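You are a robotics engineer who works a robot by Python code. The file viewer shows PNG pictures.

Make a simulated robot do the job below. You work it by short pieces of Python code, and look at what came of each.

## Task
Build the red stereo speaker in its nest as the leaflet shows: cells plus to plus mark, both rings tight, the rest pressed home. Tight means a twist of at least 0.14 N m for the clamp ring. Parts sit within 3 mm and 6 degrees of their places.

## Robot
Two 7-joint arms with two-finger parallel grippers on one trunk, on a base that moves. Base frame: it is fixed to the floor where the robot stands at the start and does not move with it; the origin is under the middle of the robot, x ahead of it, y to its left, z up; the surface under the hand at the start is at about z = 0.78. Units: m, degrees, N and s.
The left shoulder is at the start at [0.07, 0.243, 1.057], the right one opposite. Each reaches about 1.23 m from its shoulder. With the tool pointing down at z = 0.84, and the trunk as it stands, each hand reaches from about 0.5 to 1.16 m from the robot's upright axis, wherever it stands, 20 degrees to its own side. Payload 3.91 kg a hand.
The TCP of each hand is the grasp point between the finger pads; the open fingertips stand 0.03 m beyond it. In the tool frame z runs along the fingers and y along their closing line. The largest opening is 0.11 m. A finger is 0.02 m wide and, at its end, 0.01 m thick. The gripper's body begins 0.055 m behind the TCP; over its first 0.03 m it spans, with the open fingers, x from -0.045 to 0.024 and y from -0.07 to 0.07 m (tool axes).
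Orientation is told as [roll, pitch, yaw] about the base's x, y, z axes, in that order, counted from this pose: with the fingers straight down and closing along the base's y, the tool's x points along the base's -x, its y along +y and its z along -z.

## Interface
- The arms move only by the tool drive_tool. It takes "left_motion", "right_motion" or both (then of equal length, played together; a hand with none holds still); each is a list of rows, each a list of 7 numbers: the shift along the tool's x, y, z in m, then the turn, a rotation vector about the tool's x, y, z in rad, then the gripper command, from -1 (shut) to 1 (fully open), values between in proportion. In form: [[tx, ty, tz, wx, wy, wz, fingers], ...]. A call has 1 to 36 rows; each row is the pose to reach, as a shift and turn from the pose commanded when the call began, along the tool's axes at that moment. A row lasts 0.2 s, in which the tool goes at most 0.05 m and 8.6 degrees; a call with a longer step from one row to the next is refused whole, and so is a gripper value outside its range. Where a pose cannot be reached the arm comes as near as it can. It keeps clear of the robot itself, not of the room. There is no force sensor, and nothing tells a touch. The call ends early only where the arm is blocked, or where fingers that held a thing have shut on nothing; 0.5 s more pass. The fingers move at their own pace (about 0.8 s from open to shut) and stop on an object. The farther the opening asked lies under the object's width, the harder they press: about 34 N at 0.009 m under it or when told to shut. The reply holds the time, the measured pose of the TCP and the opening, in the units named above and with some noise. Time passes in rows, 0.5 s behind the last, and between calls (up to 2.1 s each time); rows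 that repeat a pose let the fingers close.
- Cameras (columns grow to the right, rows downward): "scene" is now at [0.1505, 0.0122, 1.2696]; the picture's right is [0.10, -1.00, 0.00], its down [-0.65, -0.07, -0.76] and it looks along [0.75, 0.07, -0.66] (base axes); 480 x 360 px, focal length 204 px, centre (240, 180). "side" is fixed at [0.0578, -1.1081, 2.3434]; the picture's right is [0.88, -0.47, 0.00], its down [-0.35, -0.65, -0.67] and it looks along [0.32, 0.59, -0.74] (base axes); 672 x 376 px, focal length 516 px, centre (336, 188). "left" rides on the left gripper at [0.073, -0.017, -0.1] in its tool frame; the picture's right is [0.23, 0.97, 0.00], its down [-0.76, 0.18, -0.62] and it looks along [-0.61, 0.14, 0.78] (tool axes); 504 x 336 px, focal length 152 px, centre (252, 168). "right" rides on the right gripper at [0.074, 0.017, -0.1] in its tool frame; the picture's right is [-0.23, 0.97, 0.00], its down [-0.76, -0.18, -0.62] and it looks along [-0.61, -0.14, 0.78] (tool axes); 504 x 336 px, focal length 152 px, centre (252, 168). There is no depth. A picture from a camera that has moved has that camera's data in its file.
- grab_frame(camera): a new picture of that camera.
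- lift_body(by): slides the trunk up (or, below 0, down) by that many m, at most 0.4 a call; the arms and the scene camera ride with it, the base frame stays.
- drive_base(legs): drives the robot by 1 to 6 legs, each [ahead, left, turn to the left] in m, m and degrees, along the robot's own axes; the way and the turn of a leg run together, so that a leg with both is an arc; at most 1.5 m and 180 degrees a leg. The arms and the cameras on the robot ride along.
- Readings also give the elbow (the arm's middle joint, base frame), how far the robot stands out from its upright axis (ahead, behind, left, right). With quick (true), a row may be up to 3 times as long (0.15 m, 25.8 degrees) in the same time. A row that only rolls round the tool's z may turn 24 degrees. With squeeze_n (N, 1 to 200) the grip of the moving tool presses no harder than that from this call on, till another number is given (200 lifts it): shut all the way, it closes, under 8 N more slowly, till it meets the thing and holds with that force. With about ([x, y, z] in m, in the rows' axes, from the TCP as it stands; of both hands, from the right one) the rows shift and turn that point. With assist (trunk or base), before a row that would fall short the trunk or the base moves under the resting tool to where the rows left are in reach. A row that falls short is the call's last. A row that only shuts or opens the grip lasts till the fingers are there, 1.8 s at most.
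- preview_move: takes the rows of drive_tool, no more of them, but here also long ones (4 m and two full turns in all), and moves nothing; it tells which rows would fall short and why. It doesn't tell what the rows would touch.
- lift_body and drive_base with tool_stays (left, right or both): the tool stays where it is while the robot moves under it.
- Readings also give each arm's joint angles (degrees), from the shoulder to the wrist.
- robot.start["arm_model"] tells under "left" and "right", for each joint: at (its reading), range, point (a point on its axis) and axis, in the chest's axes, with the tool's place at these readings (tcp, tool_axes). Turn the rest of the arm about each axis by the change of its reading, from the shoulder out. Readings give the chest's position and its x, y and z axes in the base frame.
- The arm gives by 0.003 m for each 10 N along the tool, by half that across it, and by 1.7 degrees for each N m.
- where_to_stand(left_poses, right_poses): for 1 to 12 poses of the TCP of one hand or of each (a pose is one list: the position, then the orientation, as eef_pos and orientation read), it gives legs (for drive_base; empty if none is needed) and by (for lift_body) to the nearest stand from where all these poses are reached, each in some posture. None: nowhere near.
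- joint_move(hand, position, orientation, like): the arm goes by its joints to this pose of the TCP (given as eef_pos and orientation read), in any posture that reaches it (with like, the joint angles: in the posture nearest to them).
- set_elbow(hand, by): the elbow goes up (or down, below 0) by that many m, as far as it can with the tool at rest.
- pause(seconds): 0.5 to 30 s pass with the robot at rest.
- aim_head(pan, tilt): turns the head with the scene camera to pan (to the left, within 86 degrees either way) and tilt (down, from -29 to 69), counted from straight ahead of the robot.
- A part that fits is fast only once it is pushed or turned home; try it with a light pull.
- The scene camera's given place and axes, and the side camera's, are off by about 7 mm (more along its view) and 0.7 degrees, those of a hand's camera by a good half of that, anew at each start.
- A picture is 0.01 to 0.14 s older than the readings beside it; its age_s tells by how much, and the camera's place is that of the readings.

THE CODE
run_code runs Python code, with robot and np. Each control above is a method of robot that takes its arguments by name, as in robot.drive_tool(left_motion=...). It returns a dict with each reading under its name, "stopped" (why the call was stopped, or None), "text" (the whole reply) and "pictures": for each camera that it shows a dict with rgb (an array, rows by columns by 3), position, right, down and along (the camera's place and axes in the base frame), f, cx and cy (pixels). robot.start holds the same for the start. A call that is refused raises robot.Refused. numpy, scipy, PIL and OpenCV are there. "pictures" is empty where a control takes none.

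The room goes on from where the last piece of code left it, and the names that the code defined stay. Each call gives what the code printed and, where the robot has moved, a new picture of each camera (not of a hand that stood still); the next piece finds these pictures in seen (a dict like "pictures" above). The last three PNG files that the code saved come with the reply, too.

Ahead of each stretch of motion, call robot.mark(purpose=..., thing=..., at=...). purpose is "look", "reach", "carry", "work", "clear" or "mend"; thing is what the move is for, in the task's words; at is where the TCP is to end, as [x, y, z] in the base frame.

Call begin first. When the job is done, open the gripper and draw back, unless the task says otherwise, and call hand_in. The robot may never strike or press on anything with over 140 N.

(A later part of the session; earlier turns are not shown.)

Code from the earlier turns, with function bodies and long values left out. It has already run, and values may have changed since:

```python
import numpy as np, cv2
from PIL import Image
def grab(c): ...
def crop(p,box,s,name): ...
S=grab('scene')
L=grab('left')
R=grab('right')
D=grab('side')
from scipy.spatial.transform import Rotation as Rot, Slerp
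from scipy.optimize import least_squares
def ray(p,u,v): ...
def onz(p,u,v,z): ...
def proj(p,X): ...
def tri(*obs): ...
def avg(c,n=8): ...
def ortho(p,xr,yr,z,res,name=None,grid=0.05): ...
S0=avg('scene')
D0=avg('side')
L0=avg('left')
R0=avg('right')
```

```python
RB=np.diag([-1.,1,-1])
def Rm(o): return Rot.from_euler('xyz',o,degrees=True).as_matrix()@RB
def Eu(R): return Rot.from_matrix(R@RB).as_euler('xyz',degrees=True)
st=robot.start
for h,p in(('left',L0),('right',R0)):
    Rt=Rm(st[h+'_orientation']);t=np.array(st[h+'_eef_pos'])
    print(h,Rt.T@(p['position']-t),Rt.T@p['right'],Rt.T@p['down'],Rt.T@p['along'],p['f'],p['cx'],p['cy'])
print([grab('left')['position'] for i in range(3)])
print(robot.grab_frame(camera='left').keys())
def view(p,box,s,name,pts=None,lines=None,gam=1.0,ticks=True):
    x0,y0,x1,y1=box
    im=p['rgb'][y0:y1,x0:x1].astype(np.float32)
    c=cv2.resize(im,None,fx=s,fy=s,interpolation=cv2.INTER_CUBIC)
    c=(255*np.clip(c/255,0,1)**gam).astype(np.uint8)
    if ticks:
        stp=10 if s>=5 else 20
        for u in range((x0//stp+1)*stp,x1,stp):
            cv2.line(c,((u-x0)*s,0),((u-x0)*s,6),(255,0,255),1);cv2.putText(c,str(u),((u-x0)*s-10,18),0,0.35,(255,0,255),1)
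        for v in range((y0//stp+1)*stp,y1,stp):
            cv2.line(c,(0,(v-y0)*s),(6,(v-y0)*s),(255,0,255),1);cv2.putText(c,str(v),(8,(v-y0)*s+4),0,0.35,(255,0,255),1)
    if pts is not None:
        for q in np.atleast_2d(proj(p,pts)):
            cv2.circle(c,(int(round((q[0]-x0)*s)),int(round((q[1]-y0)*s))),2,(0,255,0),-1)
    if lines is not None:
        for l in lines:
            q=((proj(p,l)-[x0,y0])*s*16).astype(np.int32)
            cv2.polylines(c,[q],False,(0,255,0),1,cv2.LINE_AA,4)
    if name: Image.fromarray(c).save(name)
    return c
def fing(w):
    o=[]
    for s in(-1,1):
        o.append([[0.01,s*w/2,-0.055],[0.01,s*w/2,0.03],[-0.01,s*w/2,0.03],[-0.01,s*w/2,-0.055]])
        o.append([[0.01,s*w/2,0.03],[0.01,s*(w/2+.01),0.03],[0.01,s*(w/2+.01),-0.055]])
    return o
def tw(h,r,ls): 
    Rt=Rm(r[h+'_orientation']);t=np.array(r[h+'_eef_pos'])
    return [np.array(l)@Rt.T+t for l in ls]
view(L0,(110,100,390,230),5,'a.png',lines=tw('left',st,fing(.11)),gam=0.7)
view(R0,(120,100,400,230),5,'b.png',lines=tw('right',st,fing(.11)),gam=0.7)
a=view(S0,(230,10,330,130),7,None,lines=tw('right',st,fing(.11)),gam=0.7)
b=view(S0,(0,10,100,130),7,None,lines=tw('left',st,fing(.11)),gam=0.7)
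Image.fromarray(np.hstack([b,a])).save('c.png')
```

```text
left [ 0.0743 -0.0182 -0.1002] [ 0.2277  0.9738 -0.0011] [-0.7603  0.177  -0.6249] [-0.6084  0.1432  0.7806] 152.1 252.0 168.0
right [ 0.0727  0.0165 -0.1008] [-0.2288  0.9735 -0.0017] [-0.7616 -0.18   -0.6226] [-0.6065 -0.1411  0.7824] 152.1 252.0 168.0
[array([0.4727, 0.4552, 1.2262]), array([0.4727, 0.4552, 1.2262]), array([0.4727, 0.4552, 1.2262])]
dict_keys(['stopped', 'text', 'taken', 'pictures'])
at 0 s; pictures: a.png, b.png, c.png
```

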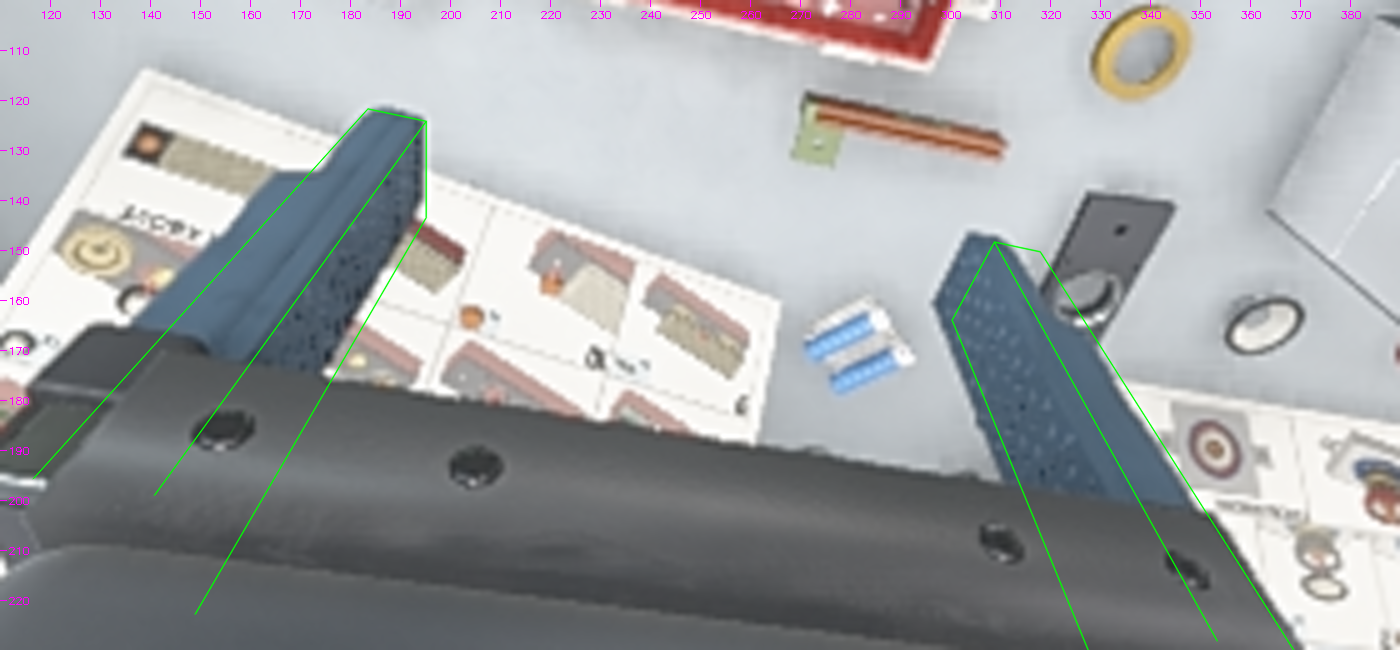

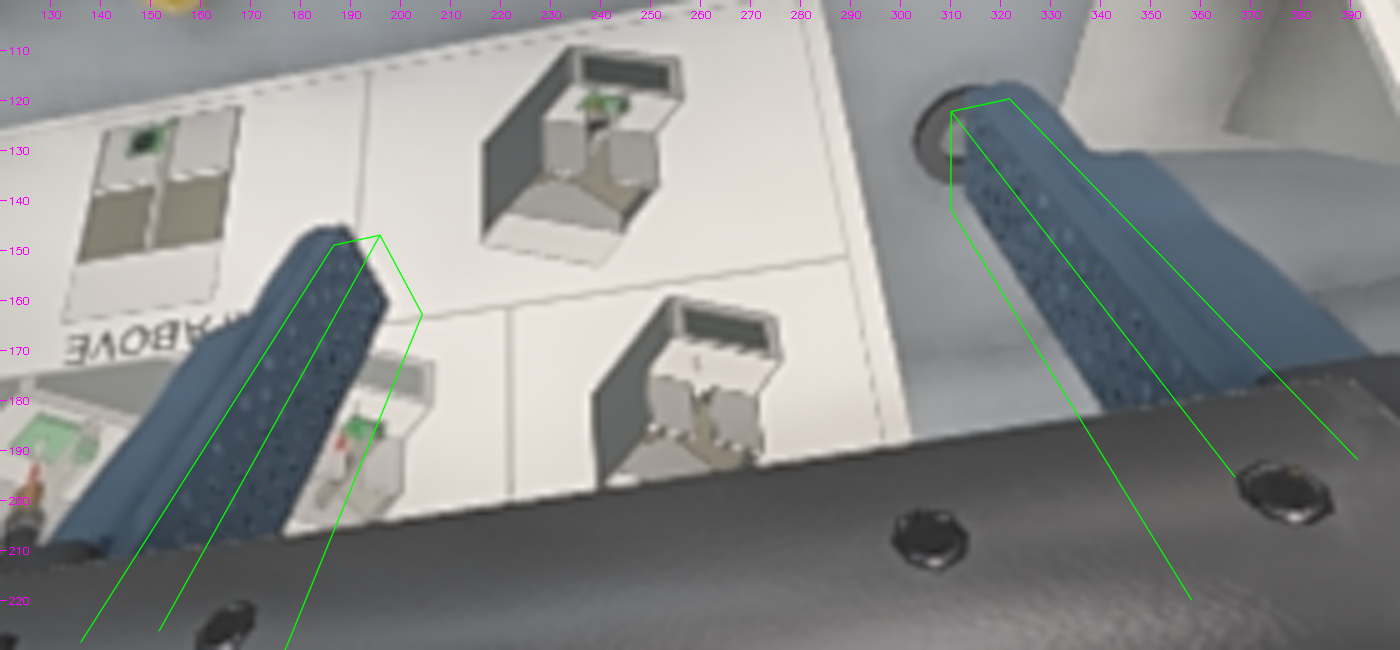

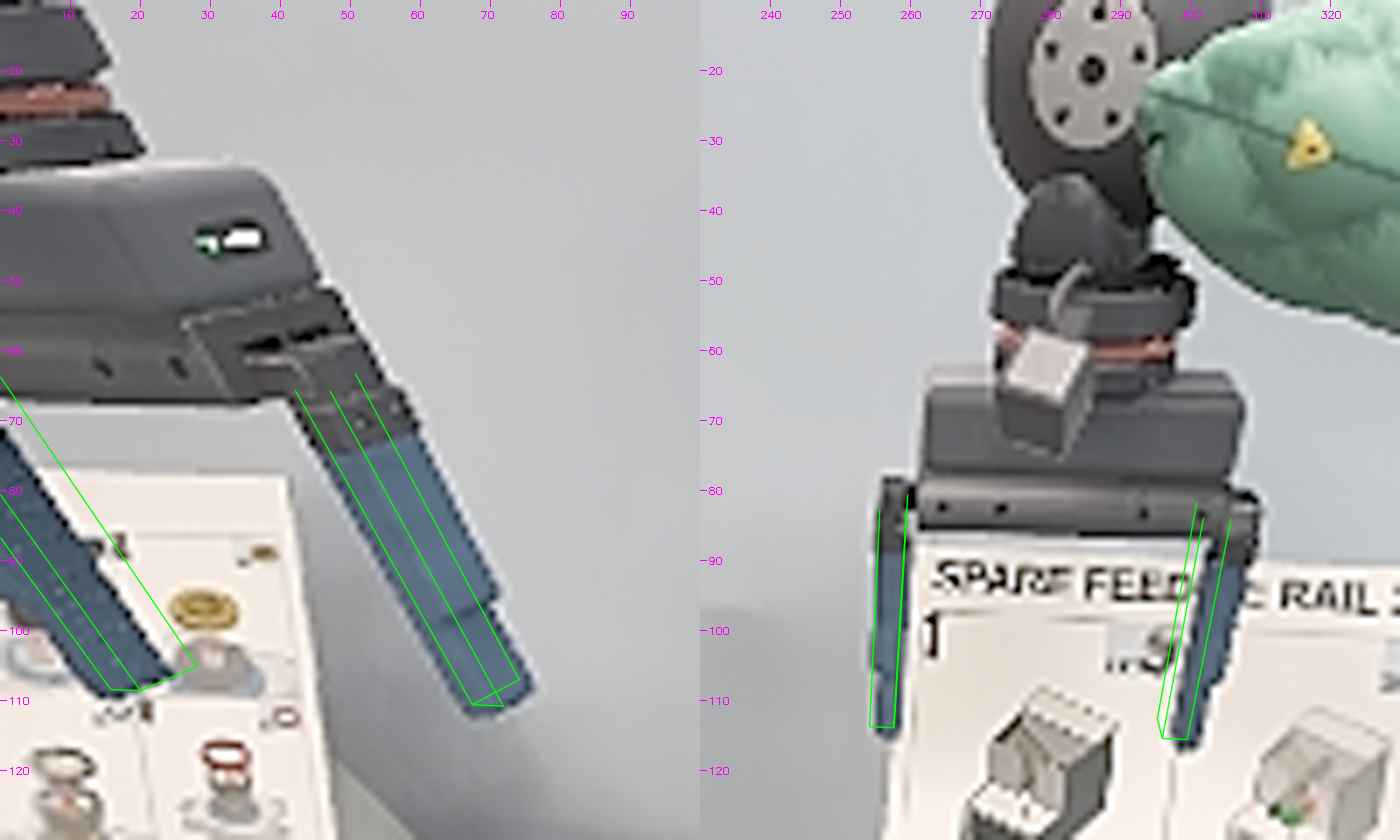

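```python
print('TL',tri((S0,115,82),(D0,332.5,69.2)))
print('BL',tri((S0,113,162),(D0,301.2,123),(L0,266,160)))
print('BR',tri((S0,212,182),(D0,327.5,185.8),(L0,139,113.5),(R0,504-860/6,336-120-1112/6)))
print('TR',tri((S0,222,93.5),(R0,437.3,202.7)))
print('feeder TR',tri((S0,387,95),(D0,280+1112/6,170+330/6)),'BR',tri((S0,368.5,182.5),(D0,280+820/6,170+697/6)))
print('loud TR',tri((S0,41,78),(D0,170+807/6,203/6)),'BR',tri((S0,51,156),(D0,170+665/6,535/6)))
AM=st['arm_model']
def fk(h,q):
    m=AM[h];R=np.eye(3);t=np.zeros(3);pts=[]
    for i in range(7):
        a=np.array(m['axis'][i]);p=np.array(m['point'][i])
        pts.append(R@p+t)
        Ri=Rot.from_rotvec(a/np.linalg.norm(a)*np.radians(q[i]-m['at'][i])).as_matrix()
        t=t+R@(p-Ri@p);R=R@Ri
    return R@np.array(m['tcp'])+t,R@np.array(m['tool_axes']).T,np.array(pts)
def ik(h,P,o,q0,chest,CA=None):
    CA=np.array(st['chest axes']).T if CA is None else CA
    rg=np.array(AM[h]['range']);Rt=Rm(o)
    def f(q):
        p,R,_=fk(h,q)
        return np.r_[(CA@p+chest-P)*1000,Rot.from_matrix((CA@R).T@Rt).as_rotvec()*300,(q-q0)*0.01]
    s=least_squares(f,np.clip(q0,rg[:,0]+1,rg[:,1]-1),bounds=(rg[:,0],rg[:,1]))
    return np.round(s.x),round(np.linalg.norm(s.fun[:6]),1),CA@fk(h,s.x)[2][3]+chest
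LP=[[0.79,0.63,0.82,0,0,-45],[0.555,0.56,0.825,0,0,90],[0.555,0.49,0.825,0,0,90],[0.75,0.79,0.815,0,0,0],[0.935,0.8,0.83,0,0,0],[0.558,0.73,0.815,0,0,0]]
RP=[[0.83,-0.47,0.815,0,0,-25],[0.555,0.53,0.84,0,0,0],[0.9,-0.475,0.82,0,0,0],[0.555,0.42,0.83,0,0,0],[0.5,-0.46,0.83,0,0,0],[0.495,-0.113,0.815,0,0,0],[0.555,0.52,0.86,0,0,90],[0.555,0.58,0.86,0,0,90]]
print(robot.where_to_stand(left_poses=LP,right_poses=RP[:6])['text'])
for dy in(0.15,0.22):
  print(dy)
  for h,PP in(('left',LP),('right',RP)):
    for P in PP: print(h,P,*ik(h,np.array(P[:3]),P[3:],np.array(st[h+'_joint angles']),np.array(st['chest position'])+[0,dy,0]))
```

```text
TL (array([0.93  , 0.561 , 1.0381]), [array([1.5, 0.9]), array([-0.8, -1.1])])
BL (array([0.7725, 0.5806, 0.7799]), [array([2.5, 0. ]), array([-1.3, -0.5]), array([1. , 0.4])])
BR (array([0.6938, 0.17  , 0.7828]), [array([-0.9, -1.1]), array([-1.8,  0.1]), array([-0.2, -0.4]), array([-4.9,  5.1])])
TR (array([0.8363, 0.1404, 1.0482]), [array([-0.5, -1.4]), array([-4.7, -3.4])])
feeder TR (array([ 0.9006, -0.4059,  1.0402]), [array([-0.7, -1.1]), array([-0.3,  1.4])]) BR (array([ 0.7544, -0.3989,  0.7768]), [array([-0.5, -1. ]), array([-0.5,  1. ])])
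loud TR (array([0.9434, 0.8719, 1.0402]), [array([2.5, 0.9]), array([-1.2, -1.1])]) BR (array([0.8046, 0.8884, 0.7626]), [array([2.9, 0.7]), array([-1.4, -1.4])])
legs: [[0.225, 0.15, 0.0]]
by: 0.3
0.15
left [0.79, 0.63, 0.82, 0, 0, -45] [-53. 131.  29.  95. 114. -59. -19.] 0.0 [0.3815 0.7911 1.2504]
left [0.555, 0.56, 0.825, 0, 0, 90] [-30. 122.  11. 129.  99. -56. 138.] 0.0 [0.2511 0.8454 1.292 ]
left [0.555, 0.49, 0.825, 0, 0, 90] [-35. 132.  16. 131. 101. -49. 146.] 0.0 [0.313  0.7872 1.3369]
left [0.75, 0.79, 0.815, 0, 0, 0] [-47. 122.  20.  90. 115. -61.  12.] 0.0 [0.3084 0.8454 1.234 ]
left [0.935, 0.8, 0.83, 0, 0, 0] [-66. 140.  25.  55. 137. -66.  -6.] 0.0 [0.4737 0.7245 1.1992]
left [0.558, 0.73, 0.815, 0, 0, 0] [ -9. 103.  -6. 119.  94. -71.  28.] 0.0 [0.124  0.9202 1.1663]
right [0.83, -0.47, 0.815, 0, 0, -25] [  84.   64.  -87.   79.  -92.   87. -140.] 0.0 [ 0.3388 -0.5629  1.0303]
right [0.555, 0.53, 0.84, 0, 0, 0] [ 86.  -9. -90.  90. -94.  91. -81.] 0.0 [0.5967 0.0313 1.0231]
right [0.9, -0.475, 0.82, 0, 0, 0] [  85.   56.  -87.   66.  -92.   88. -170.] 0.0 [ 0.4019 -0.5207  1.0294]
right [0.555, 0.42, 0.83, 0, 0, 0] [ 85.   2. -89. 103. -95.  92. -79.] 0.0 [ 0.6098 -0.0773  1.0077]
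right [0.5, -0.46, 0.83, 0, 0, 0] [  87.   98.  -92.  123.  -92.   86. -155.] 0.0 [ 0.032  -0.6336  1.0571]
right [0.495, -0.113, 0.815, 0, 0, 0] [  82.   67.  -89.  140.  -97.   88. -107.] 0.0 [ 0.3102 -0.5778  1.0232]
right [0.555, 0.52, 0.86, 0, 0, 90] [  88.   -8.  -89.   91.  -92.   91. -171.] 0.0 [0.5998 0.0216 1.0415]
right [0.555, 0.58, 0.86, 0, 0, 90] [  90.  -15.  -91.   83.  -90.   89. -172.] 1.9 [0.5839 0.08   1.0561]
0.22
left [0.79, 0.63, 0.82, 0, 0, -45] [-54. 135.  31.  98. 114. -58. -13.] 0.0 [0.4079 0.8329 1.2618]
left [0.555, 0.56, 0.825, 0, 0, 90] [-35. 132.  16. 131. 101. -49. 146.] 0.0 [0.313  0.8572 1.3369]
left [0.555, 0.49, 0.825, 0, 0, 90] [-37. 147.  16. 133. 108. -38. 151.] 0.0 [0.3729 0.7482 1.4032]
left [0.75, 0.79, 0.815, 0, 0, 0] [-47. 125.  21.  95. 114. -59.  19.] 0.0 [0.3271 0.8985 1.2497]
left [0.935, 0.8, 0.83, 0, 0, 0] [-65. 140.  32.  62. 129. -66.   3.] 0.0 [0.4697 0.7971 1.2045]
left [0.558, 0.73, 0.815, 0, 0, 0] [-22. 107.   6. 123.  95. -68.  37.] 0.0 [0.1658 0.978  1.1926]
right [0.83, -0.47, 0.815, 0, 0, -25] [  84.   65.  -87.   72.  -92.   87. -148.] 0.0 [ 0.3309 -0.4974  1.0314]
right [0.555, 0.53, 0.84, 0, 0, 0] [ 86.  -2. -89.  98. -94.  92. -80.] 0.0 [0.6079 0.0325 1.0175]
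right [0.9, -0.475, 0.82, 0, 0, 0] [  89.   58.  -94.   62.  -90.   85. -172.] 24.3 [ 0.3897 -0.4606  1.0476]
right [0.555, 0.42, 0.83, 0, 0, 0] [ 84.  10. -89. 110. -95.  92. -80.] 0.0 [ 0.6068 -0.0775  1.0034]
right [0.5, -0.46, 0.83, 0, 0, 0] [  88.  100.  -92.  116.  -92.   86. -164.] 0.0 [ 0.0114 -0.5618  1.0574]
right [0.495, -0.113, 0.815, 0, 0, 0] [  83.   76.  -90.  139.  -96.   87. -117.] 0.0 [ 0.2343 -0.5391  1.0359]
right [0.555, 0.52, 0.86, 0, 0, 90] [  88.   -1.  -89.  100.  -92.   92. -169.] 0.0 [0.6099 0.0227 1.0378]
right [0.555, 0.58, 0.86, 0, 0, 90] [  88.   -7.  -89.   92.  -92.   91. -170.] 0.0 [0.6018 0.0818 1.041 ]
at 0 s; pictures: scene, side
```

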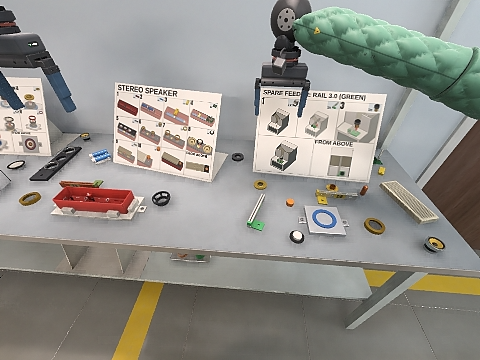

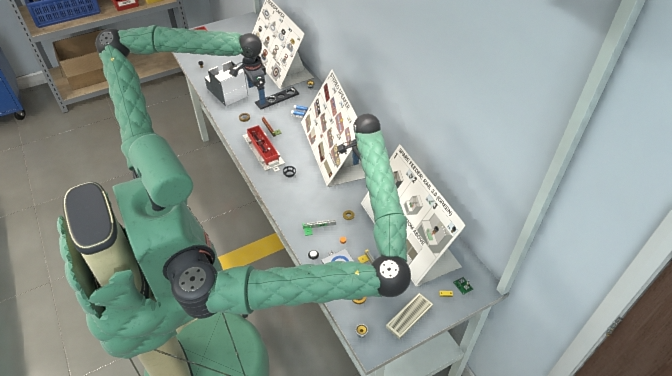

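```python
for P in LP: 
    Q=list(P);Q[1]-=0.15;print('L',P,robot.where_to_stand(left_poses=[Q])['text'].replace('\n',' '))
for P in RP+[[0.9,-0.475,0.82,0,0,90],[0.9,-0.475,0.82,0,0,-90]]: 
    Q=list(P);Q[1]-=0.15;print('R',P,robot.where_to_stand(right_poses=[Q])['text'].replace('\n',' '))
print([m for m in dir(robot) if not m.startswith('_')])
def row(p0,R0_,p,R,g): return [*map(float,R0_.T@(np.array(p)-p0)),*map(float,Rot.from_matrix(R0_.T@R).as_rotvec()),float(g)]
p0=np.array(st['right_eef_pos']);Rr=Rm([0,0,0])
r=robot.preview_move(right_motion=[row(p0,Rr,[0.555,0.38,0.95],Rr,1),row(p0,Rr,[0.555,0.38,0.84],Rr,1),row(p0,Rr,[0.555,0.43,0.86],Rm([0,0,-90]),1),row(p0,Rr,[0.9,-0.625,0.82],Rm([0,0,-90]),1)])
print(r['text'])
p0=np.array(st['left_eef_pos'])
r=robot.preview_move(left_motion=[row(p0,Rr,[0.79,0.48,0.82],Rm([0,0,-45]),1),row(p0,Rr,[0.555,0.34,0.825],Rm([0,0,90]),1),row(p0,Rr,[0.935,0.65,0.83],Rm([0,0,90]),1)])
print(r['text'])
```

```text
L [0.79, 0.63, 0.82, 0, 0, -45] legs: [] by: 0.0
L [0.555, 0.56, 0.825, 0, 0, 90] legs: [] by: 0.0
L [0.555, 0.49, 0.825, 0, 0, 90] legs: [] by: 0.0
L [0.75, 0.79, 0.815, 0, 0, 0] legs: [] by: 0.0
L [0.935, 0.8, 0.83, 0, 0, 0] legs: [[0.15, 0.0, 0.0]] by: 0.0
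L [0.558, 0.73, 0.815, 0, 0, 0] legs: [] by: 0.0
R [0.83, -0.47, 0.815, 0, 0, -25] legs: [[0.075, 0.0, 0.0]] by: 0.0
R [0.555, 0.53, 0.84, 0, 0, 0] legs: [] by: 0.0
R [0.9, -0.475, 0.82, 0, 0, 0] legs: [[0.075, -0.075, 0.0]] by: 0.0
R [0.555, 0.42, 0.83, 0, 0, 0] legs: [] by: 0.0
R [0.5, -0.46, 0.83, 0, 0, 0] legs: [] by: 0.0
R [0.495, -0.113, 0.815, 0, 0, 0] legs: [] by: 0.0
R [0.555, 0.52, 0.86, 0, 0, 90] legs: [] by: 0.0
R [0.555, 0.58, 0.86, 0, 0, 90] legs: [] by: 0.0
R [0.9, -0.475, 0.82, 0, 0, 90] legs: [[0.075, -0.075, 0.0]] by: 0.0
R [0.9, -0.475, 0.82, 0, 0, -90] legs: [[0.075, -0.075, 0.0]] by: 0.0
['Refused', 'start']
right hand would fall short: row 1, 2, 3, 4 (row 1: the arm would meet the other arm; short by 0.022 m and 0.0 degrees; another posture of the arm reaches the last pose; with assist the robot looks for a place from which the rows are in reach)
every row is in reach
at 0 s; pictures: scene, side
```

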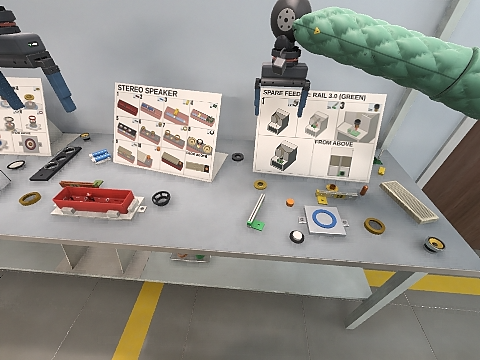

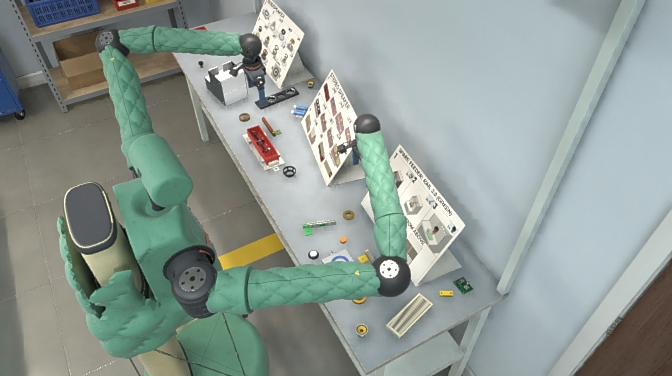

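```python
robot.mark(purpose='reach',thing='red stereo speaker in its nest',at=[0.577,0.603,1.126])
r=robot.drive_base(legs=[[0.03,0.13,0]])
print(r['text'])
r1=r
S1=avg('scene');D1=avg('side');L1=avg('left');R1=avg('right')
for a,b in((S0,S1),(L0,L1),(R0,R1)): print(b['position']-a['position'],b['along']-a['along'],b['right']-a['right'])
```

```text
time_s: 2.0
left_eef_pos: [0.5769, 0.601, 1.1261]
left_orientation: [0.0, 0.1, -0.2]
left_width: 0.1099
left_joint angles: [0.5, 116.7, 15.7, 120.5, 120.6, -89.0, 34.0]
left_elbow: [0.1373, 0.8516, 1.3107]
right_eef_pos: [0.7681, 0.0905, 1.0562]
right_orientation: [-0.1, 0.1, -0.1]
right_width: 0.11
right_joint angles: [97.7, 31.2, -78.7, 101.6, -80.6, 103.3, -107.8]
right_elbow: [0.5737, -0.3613, 1.1329]
trunk travel left (down, up): [-0.502, 0.438]
robot x, y, heading: [0.03, 0.1321, -0.1]
stands out: [0.795, 0.27, 0.824, 0.572]
chest position: [0.0383, 0.1341, 1.0562]
chest axes: [[1.0, -0.0036, -0.0079], [0.0036, 1.0, -0.0027], [0.0079, 0.0027, 1.0]]
head pan, tilt: [5.6, 40.5]
[0.03   0.1311 0.0001] [ 0.0003 -0.0027  0.    ] [-0.0035 -0.0003  0.0001]
[ 0.0311  0.1296 -0.0009] [-0.0018 -0.0026 -0.002 ] [0.0038 0.0008 0.0005]
[ 0.0304  0.1289 -0.0005] [-0.0007 -0.0028 -0.0001] [ 0.0007 -0.0002 -0.0029]
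at 2 s; pictures: scene, right, left, side
```

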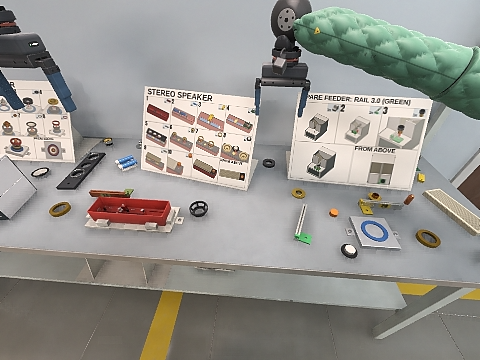

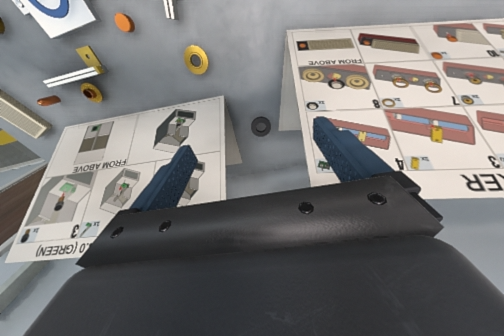

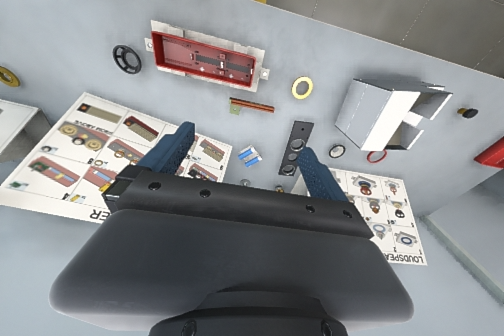

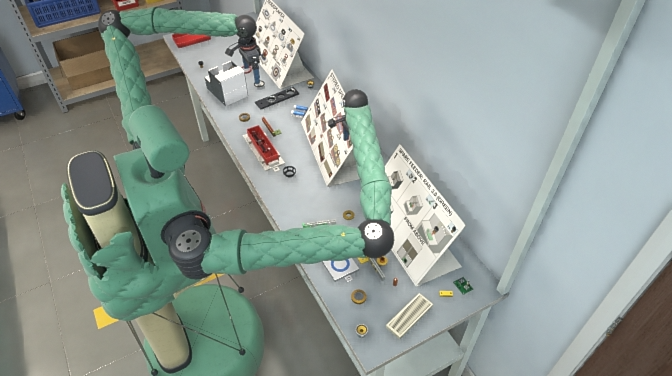

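```python
def rect(p,src,dst,size,name):
    H=cv2.getPerspectiveTransform(np.float32(src)-0.5,np.float32(dst))
    im=np.clip(cv2.warpPerspective(p['rgb'].astype(np.float32),H,size,flags=cv2.INTER_CUBIC),0,255).astype(np.uint8)
    Image.fromarray(im).save(name)
def plane(p,O,U,V,W,Hh,name,m=0.05):
    a,b=np.meshgrid(np.linspace(-m,1+m,W),np.linspace(-m,1+m,Hh))
    P=O+a[...,None]*U+b[...,None]*V
    uv=proj(p,P).astype(np.float32)-0.5
    uv[((P-p['position'])@p['along'])<0.01]=-10
    im=np.clip(cv2.remap(p['rgb'].astype(np.float32),uv[...,0],uv[...,1],cv2.INTER_CUBIC),0,255).astype(np.uint8)
    Image.fromarray(im).save(name)
TL=np.array([0.925,0.555,1.04]);TR=np.array([0.842,0.142,1.04]);BL=np.array([0.7725,0.5806,0.78])
plane(R1,TL,TR-TL,BL-TL,1500,1080,'a.png')
plane(S1,TL,TR-TL,BL-TL,1200,860,'b.png')
view(L1,(140,10,330,200),7,'c.png')
for h,p in(('left',L1),('right',R1)):
    Rt=Rm(r1[h+'_orientation']);t=np.array(r1[h+'_eef_pos'])
    print(h,Rt.T@(p['position']-t),Rt.T@p['right'],Rt.T@p['down'],Rt.T@p['along'])
print([grab('left')['position'] for i in range(3)],seen['left']['position'],L1['position'])
```

```text
left [ 0.0732 -0.0165 -0.0991] [0.2273 0.9738 0.0001] [-0.7623  0.178  -0.6222] [-0.6061  0.1413  0.7828]
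right [ 0.0724  0.0172 -0.0994] [-0.2278  0.9737  0.0008] [-0.7611 -0.1775 -0.6239] [-0.6074 -0.1429  0.7815]
[array([0.5038, 0.5848, 1.2253]), array([0.5038, 0.5848, 1.2253]), array([0.5038, 0.5848, 1.2253])] [0.5038 0.5848 1.2253] [0.5038 0.5848 1.2253]
at 2 s; pictures: a.png, b.png, c.png
```

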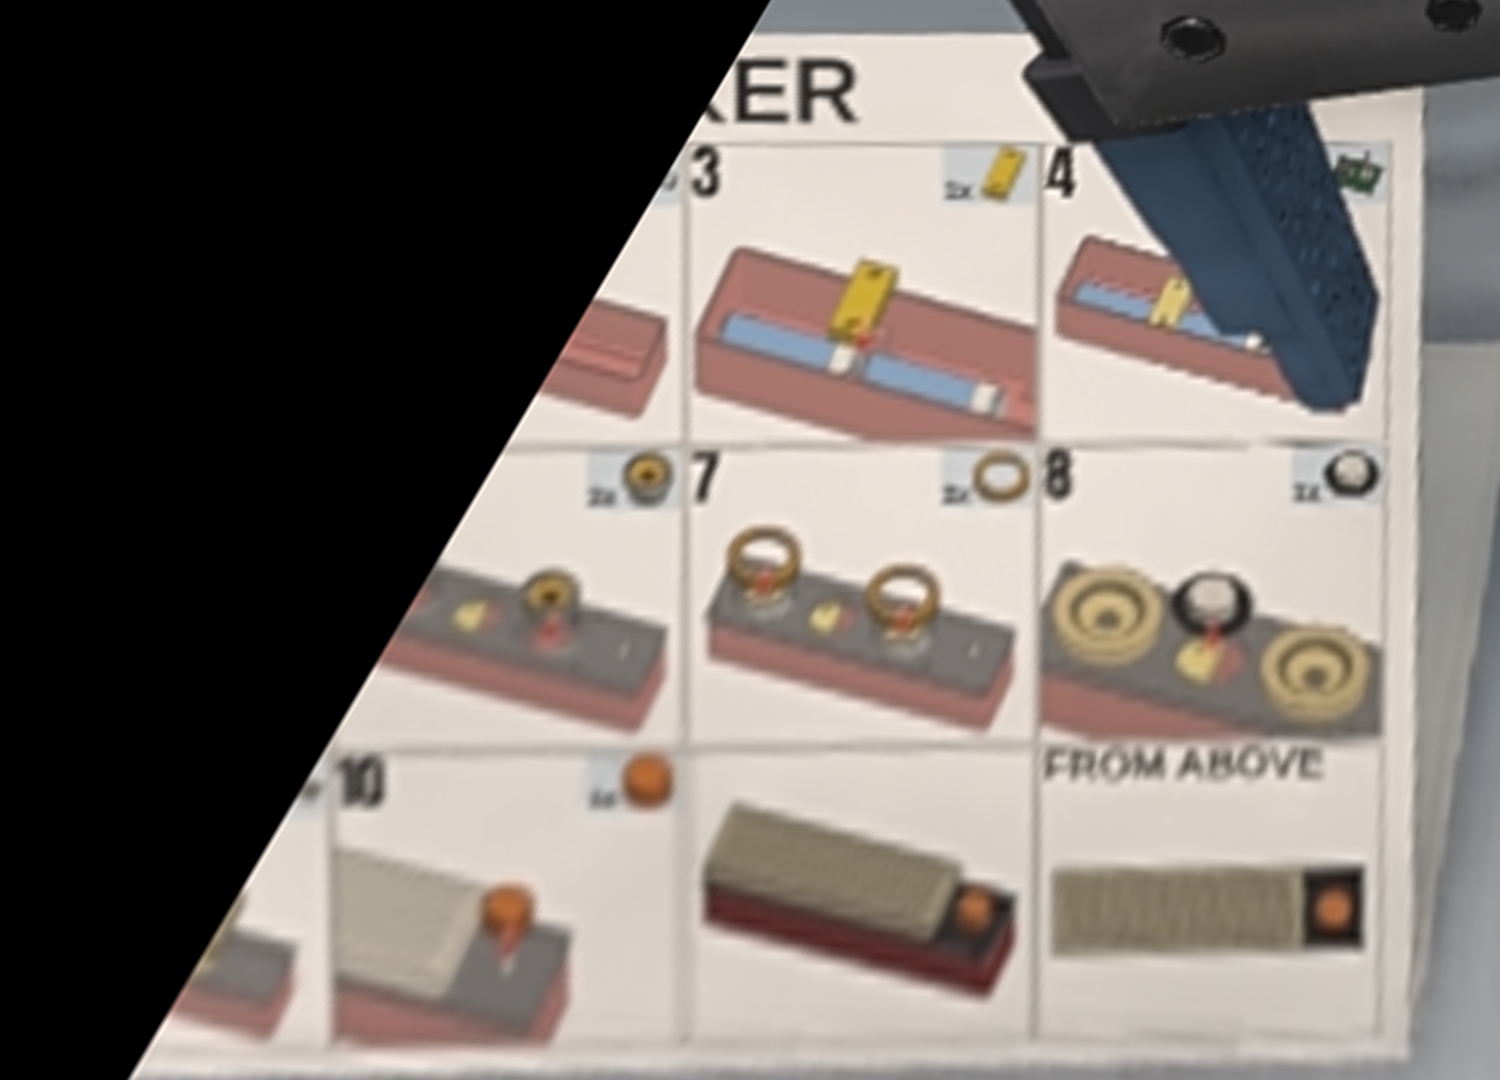

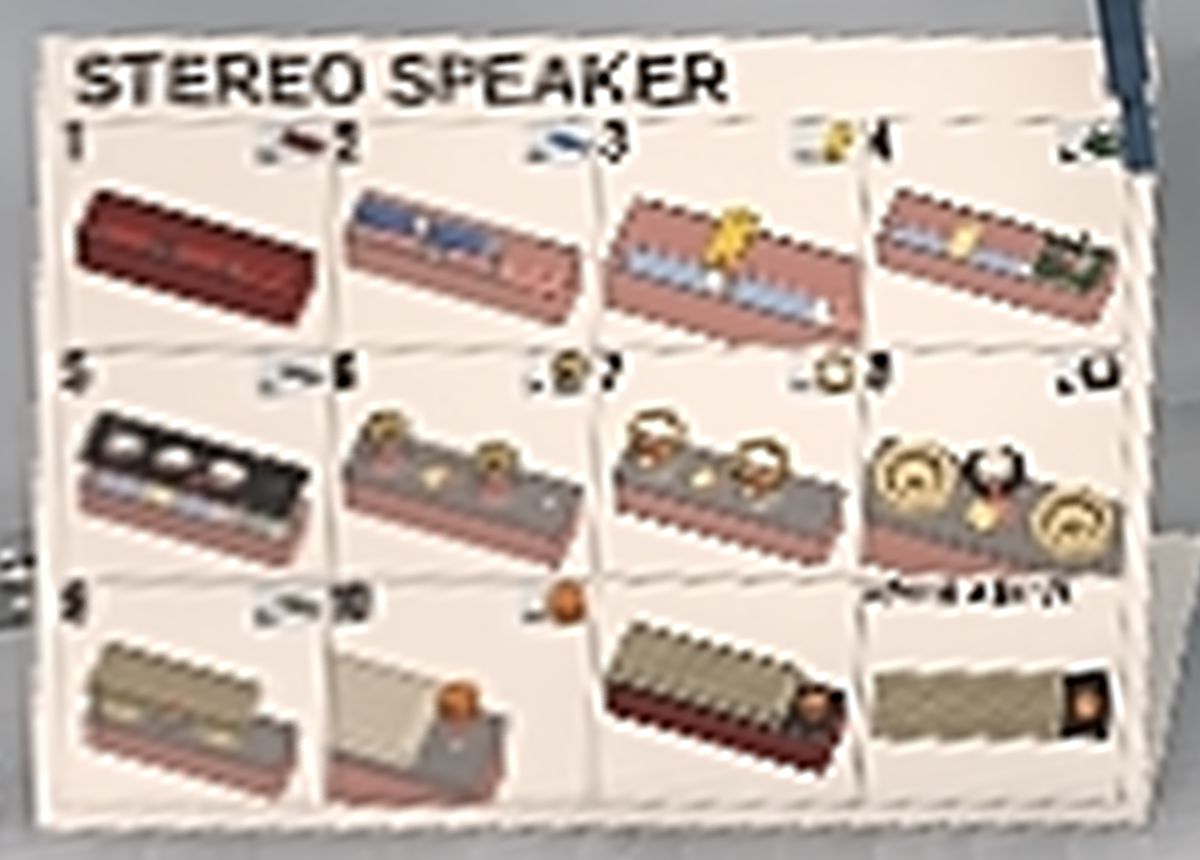

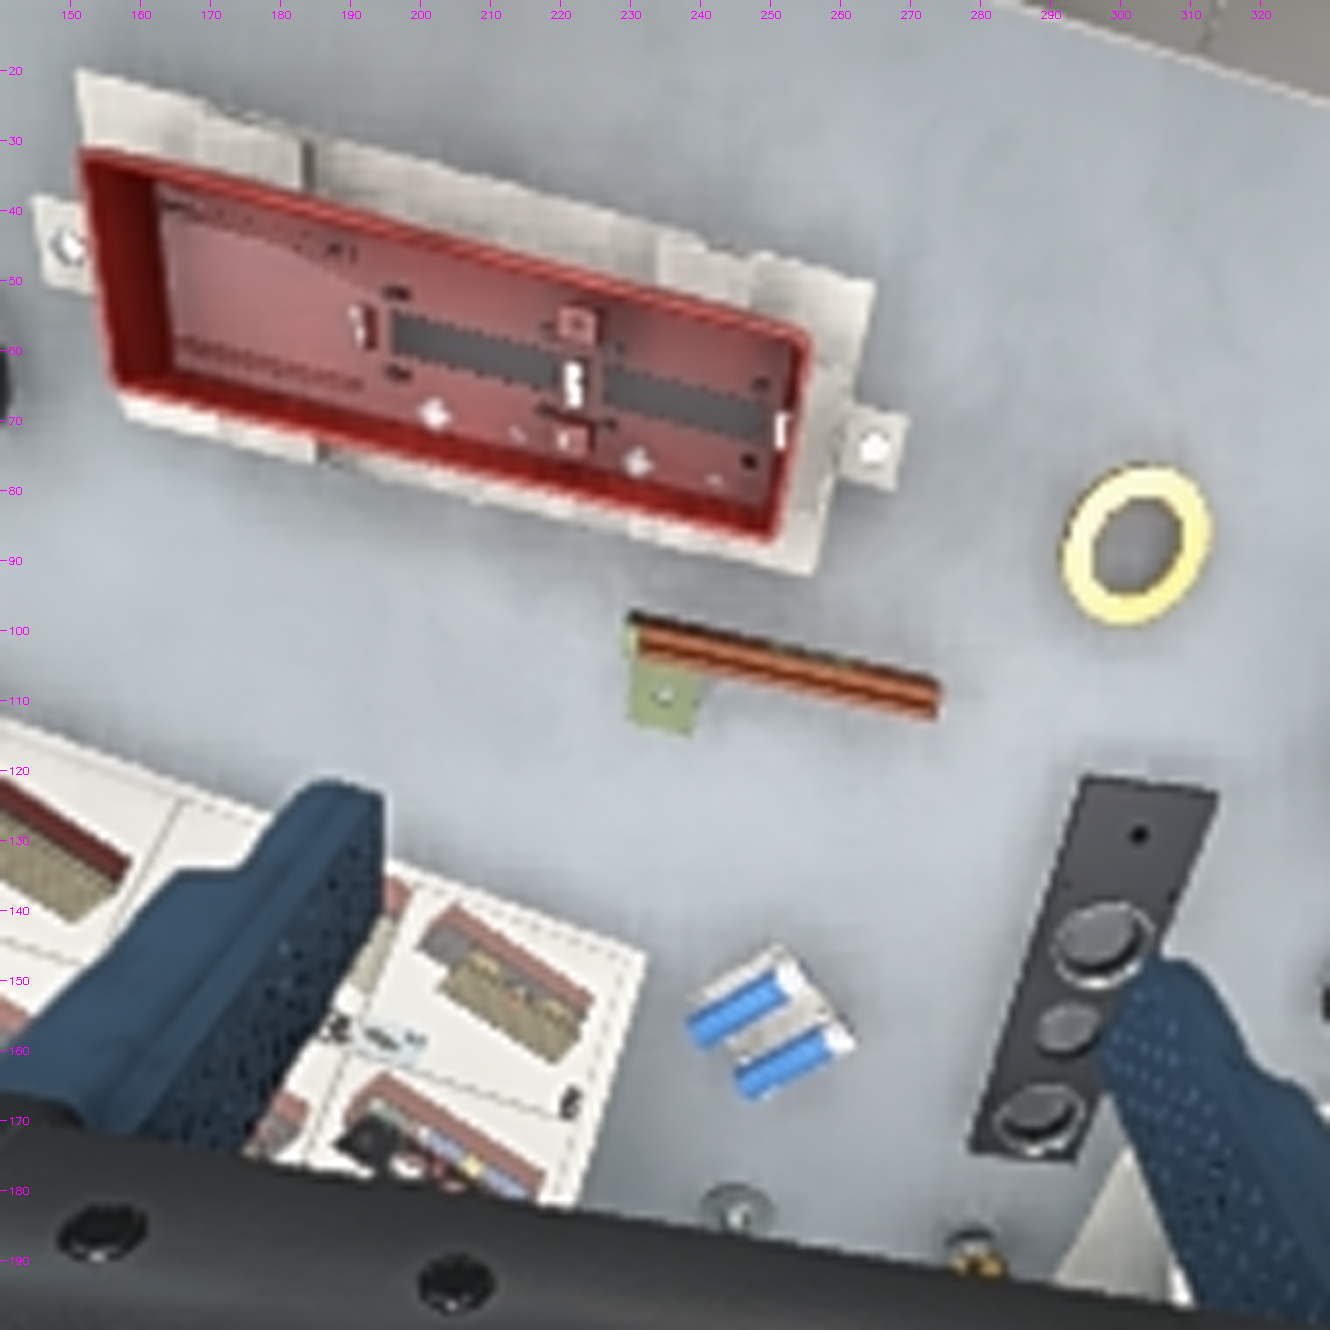

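```python
def mos(ims,name,n=2):
    rows=[np.hstack(ims[i:i+n]) for i in range(0,len(ims),n)]
    Image.fromarray(np.vstack(rows)).save(name)
def zv(p,u,v,s=16,h=20,gam=0.7,**k):
    c=view(p,(u-h,v-h,u+h,v+h),s,None,gam=gam,ticks=False,**k)
    for i in range(0,2*h,2):
        cv2.line(c,(i*s,0),(i*s,5),(255,0,255),1);cv2.line(c,(0,i*s),(5,i*s),(255,0,255),1)
        if i%4==0 and i>0:
            cv2.putText(c,str(u-h+i),(i*s-10,17),0,0.35,(255,0,255),1);cv2.putText(c,str(v-h+i),(7,i*s+4),0,0.35,(255,0,255),1)
            for j in range(4,2*h,4): c[j*s,i*s]=(255,0,0)
    return c
mos([zv(L0,188,136),zv(L0,304,160),zv(R1,188,160),zv(R1,320,132)],'a.png')
mos([zv(L0,154,186,h=10),zv(L0,205,193,h=10),zv(L0,310,208,h=10),zv(L0,347,214,h=10),zv(R1,117,232,h=10),zv(R1,165,226,h=10),zv(R1,306,208,h=10),zv(R1,377,198,h=10)],'b.png',4)
```

```text
at 2 s; pictures: a.png, b.png
```

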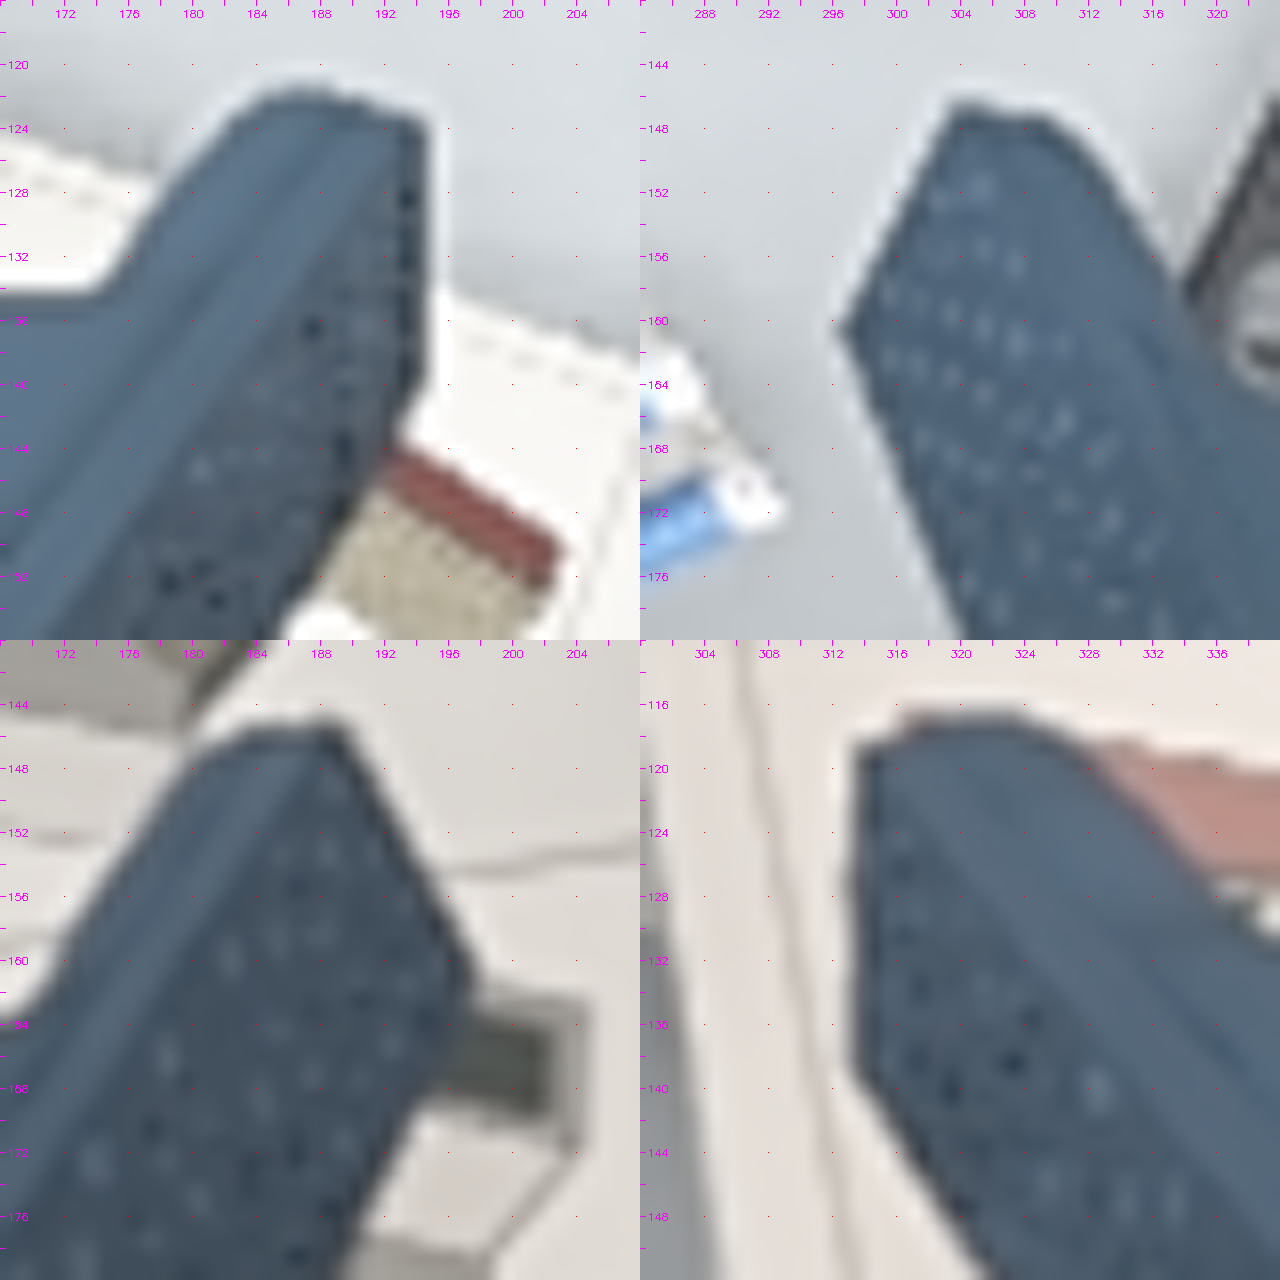

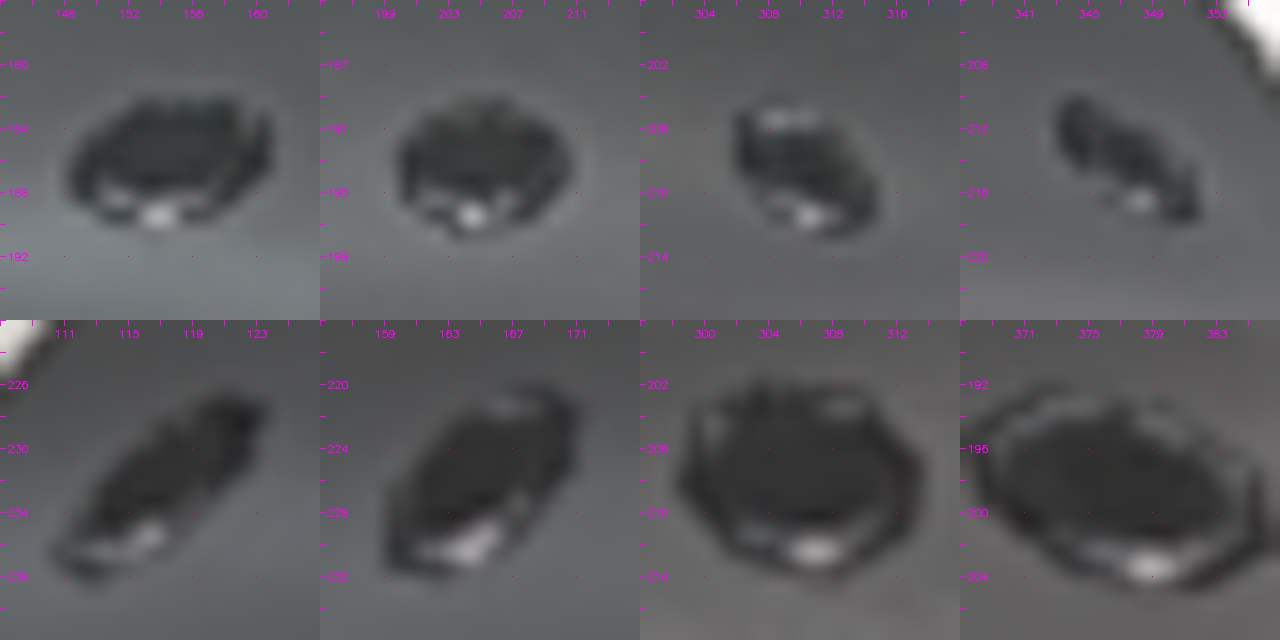

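```python
def orth(M):
    u,_,v=np.linalg.svd(M);return u@v
NOM={'left':(np.array([0.0735,-0.0172,-0.1]),orth(np.array([[0.2277,0.9737,0],[-0.7612,0.178,-0.6235],[-0.6072,0.142,0.7818]]).T)),
     'right':(np.array([0.0735,0.0172,-0.1]),orth(np.array([[-0.2277,0.9737,0],[-0.7612,-0.178,-0.6235],[-0.6072,-0.142,0.7818]]).T))}
FT={'left':[(0.11,1,-1,194.7,123.4),(0.11,-1,-1,194.6,140.3),(0.11,1,1,303.6,146.0),(0.11,-1,1,296.4,160.6)],
    'right':[(0.11,1,-1,189.6,144.6),(0.11,-1,-1,198.0,161.0),(0.11,1,1,313.3,118.6),(0.11,-1,1,313.2,139.3)]}
SC={'left':[(154.6,186.1),(205.2,193.3),(310.3,208.7),(347.4,214.0)],'right':[(116.9,232.3),(165.1,226.0),(305.9,207.8),(377.3,198.4)]}
def mount(h,e):
    t,M=NOM[h];return t+M@e[:3],M@Rot.from_rotvec(e[3:]).as_matrix()
def pj(t,M,X,f=152.1,c=(252,168)):
    q=(np.asarray(X)-t)@M;return np.array(c)+f*q[...,:2]/q[...,2:]
def gres(eL,eR,g):
    res=[]
    hw,zt,sx,sz,y1,y2,dw=g
    for h,e in(('left',eL),('right',eR)):
        t,M=mount(h,e)
        for w,a,b,u,v in FT[h]: res+=list((pj(t,M,[a*hw,b*(w/2+dw),zt])-[u,v])/0.3)
        for y,uv in zip((-y2,-y1,y1,y2),SC[h]): res+=list((pj(t,M,[sx,y,sz])-uv)/0.3)
        res+=list(e[:3]/[0.003,0.003,0.007])+list(e[3:]/0.007)
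    res+=[(hw-0.01)/0.001,(zt-0.03)/0.0005,dw/0.0003]
    return res
s=least_squares(lambda x:gres(x[:6],x[6:12],x[12:]),np.r_[np.zeros(12),0.01,0.03,0.024,-0.06,0.022,0.044,0],x_scale=0.001)
print(s.x[:6],s.x[6:12],s.x[12:]);print(np.round(s.fun,1));print(np.sqrt(np.diag(np.linalg.inv(s.jac.T@s.jac))))
CAL={'left':s.x[:6],'right':s.x[6:12]};GP=s.x[12:]
for h in CAL: print(mount(h,CAL[h])[0])
```

```text
[ 0.001   0.0026 -0.0067 -0.0027  0.0062  0.0044] [ 0.002   0.0013  0.0115 -0.0009 -0.0013 -0.0076] [ 0.0094  0.03    0.0227 -0.0621  0.0248  0.0454  0.    ]
[-0.4 -0.9  0.   1.2  0.4  0.5  0.  -0.6  0.2 -0.3  0.   0.2 -0.7 -0.2  0.4  0.3  0.3  0.9 -1.  -0.4  0.9  0.6 -0.7  0.6  1.1 -0.1  0.3  0.4 -0.9
 -1.   0.  -0.1 -0.2  0.   0.3 -0.2 -0.   0.3  0.7  0.4  1.6 -0.1 -0.2 -1.1 -0.6  0.1  0. ]
[0.0004 0.0008 0.001  0.0047 0.0027 0.0017 0.0004 0.0007 0.0009 0.0046 0.0026 0.0014 0.0001 0.0005 0.0007 0.0008 0.0003 0.0006 0.0003]
[ 0.0758 -0.0168 -0.1069]
[ 0.0651  0.0173 -0.0918]
at 2 s; pictures: none, as the robot has not moved
```

```python
LAST={'r':r1}
VIEWS={}
def toolpose(h,p,r):
    t,M=NOM[h];C=orth(np.array([p['right'],p['down'],p['along']]).T)
    Rc=C@M.T;Rr=Rm(r[h+'_orientation'])
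    R=orth(Rc+Rr)
    pc=p['position']-R@t;pr=np.array(r[h+'_eef_pos'])
    return (pc+pr)/2,R,pc,Rc
def setcam(q):
    t,M=mount(q['h'],CAL[q['h']]);C=q['R']@M
    q['position']=q['P']+q['R']@t;q['right'],q['down'],q['along']=C.T
    return q
def reg(h,p,r,name):
    q=dict(p);q['raw']={k:p[k] for k in('position','right','down','along')};q['h']=h;q['w']=r[h+'_width']
    q['P'],q['R'],q['Pc'],q['Rc']=toolpose(h,p,r);q['P0']=q['P'].copy();q['R0']=q['R'].copy();q['Pr']=np.array(r[h+'_eef_pos'])
    q['cmd']=(CMD[h][0].copy(),CMD[h][1].copy()) if h in CMD else None
    VIEWS[name]=setcam(q);return q
def snap(h,name,n=6):
    q=reg(h,avg(h,n),LAST['r'],name)
    print(name,'read',q['Pr'],'cam',q['Pc'],'cmd',CMD[h][0],'| ori',LAST['r'][h+'_orientation'],np.round(Eu(q['Rc']),2),np.round(Eu(CMD[h][1]),2),'w',q['w'])
    return q
CMD={}
l0=reg('left',L0,st,'l0');l1=reg('left',L1,r1,'l1');q0=reg('right',R0,st,'q0');q1=reg('right',R1,r1,'q1')
CMD={'left':[l1['P'].copy(),Rm([0,0,-0.2]),1.0],'right':[q1['P'].copy(),Rm([0,0,-0.2]),1.0]}
ORI={'left':np.array([0,0,-0.2]),'right':np.array([0,0,-0.2])}
def G(w): return float(np.clip(w/0.055-1,-1,1))
from scipy.interpolate import PchipInterpolator
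def plan(h,wps,n=None,v=0.045,w=8.0,ease=True):
    # wps: list of (pos, [roll,pitch,yaw] unwrapped or None, grip or None); smooth path through them
    K=[np.r_[CMD[h][0],ORI[h],CMD[h][2]]]
    for p,o,g in wps:
        K.append(np.r_[K[-1][:3] if p is None else p,K[-1][3:6] if o is None else ([0,0,o] if np.isscalar(o) else o),K[-1][6] if g is None else g])
    K=np.array(K,float);d=np.diff(K,axis=0)
    c=np.maximum(np.maximum(np.linalg.norm(d[:,:3],axis=1)/v,np.linalg.norm(d[:,3:6],axis=1)/w),1e-3)
    s=np.r_[0,np.cumsum(c)];f=PchipInterpolator(s,K)
    ss=np.linspace(0,s[-1],600);F=f(ss);d=np.diff(F,axis=0)
    c=np.r_[0,np.cumsum(np.maximum(np.maximum(np.linalg.norm(d[:,:3],axis=1)/v,np.linalg.norm(d[:,3:6],axis=1)/w),1e-9))]
    def prof(n):
        k=np.ones(n)
        if ease and n>=4: k[0]=0.5;k[-1]=0.3;k[-2]=0.7
        return k
    if n is None:
        n=1
        while prof(n).sum()<c[-1]-1e-6: n+=1
    k=prof(n);return f(np.interp(np.cumsum(k)/k.sum()*c[-1],c,ss))
def rows(h,T): return [row(CMD[h][0],CMD[h][1],t[:3],Rm(t[3:6]),np.clip(t[6],-1,1)) for t in T]
def run(preview=False,quiet=False,**kw):
    Ts={h:np.array(kw.pop(h)) for h in('left','right') if h in kw}
    n=max(len(T) for T in Ts.values())
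    for h in Ts: Ts[h]=np.vstack([Ts[h]]+[Ts[h][-1:]]*(n-len(Ts[h])))
    a={h+'_motion':rows(h,T) for h,T in Ts.items()}
    if preview:
        t=robot.preview_move(**a)['text'];print(n,'rows:',t);return t
    r=robot.drive_tool(**a,**kw);LAST['r']=r
    for h,T in Ts.items():
        CMD[h]=[T[-1,:3].copy(),Rm(T[-1,3:6]),T[-1,6]];ORI[h]=T[-1,3:6].copy()
        if not quiet: print(h,'t',r['time_s'],'pos',r[h+'_eef_pos'],'err mm',np.round((r[h+'_eef_pos']-CMD[h][0])*1000,1),'ori',r[h+'_orientation'],'w',r[h+'_width'],'q',r[h+'_joint angles'],'elbow',r[h+'_elbow'],'chest z',r['chest position'][2])
    if r['stopped']: print('STOPPED',r['stopped'],r['text'])
    return r
def go(check=True,**kw):
    if check:
        t=run(preview=True,**{h:kw[h] for h in('left','right') if h in kw})
        assert 'every row is in reach' in t
    r=run(**kw);assert not r['stopped'];return r
def hold(h,g=None,n=1): return np.array([np.r_[CMD[h][0],ORI[h],CMD[h][2] if g is None else g]]*n)
mos([ortho(p,(0.73,0.87),(0.57,0.72),0.795,0.00025,None,0.02) for p in(l0,l1,S1,D1)],'a.png')
```

```text
at 2 s; pictures: a.png
```

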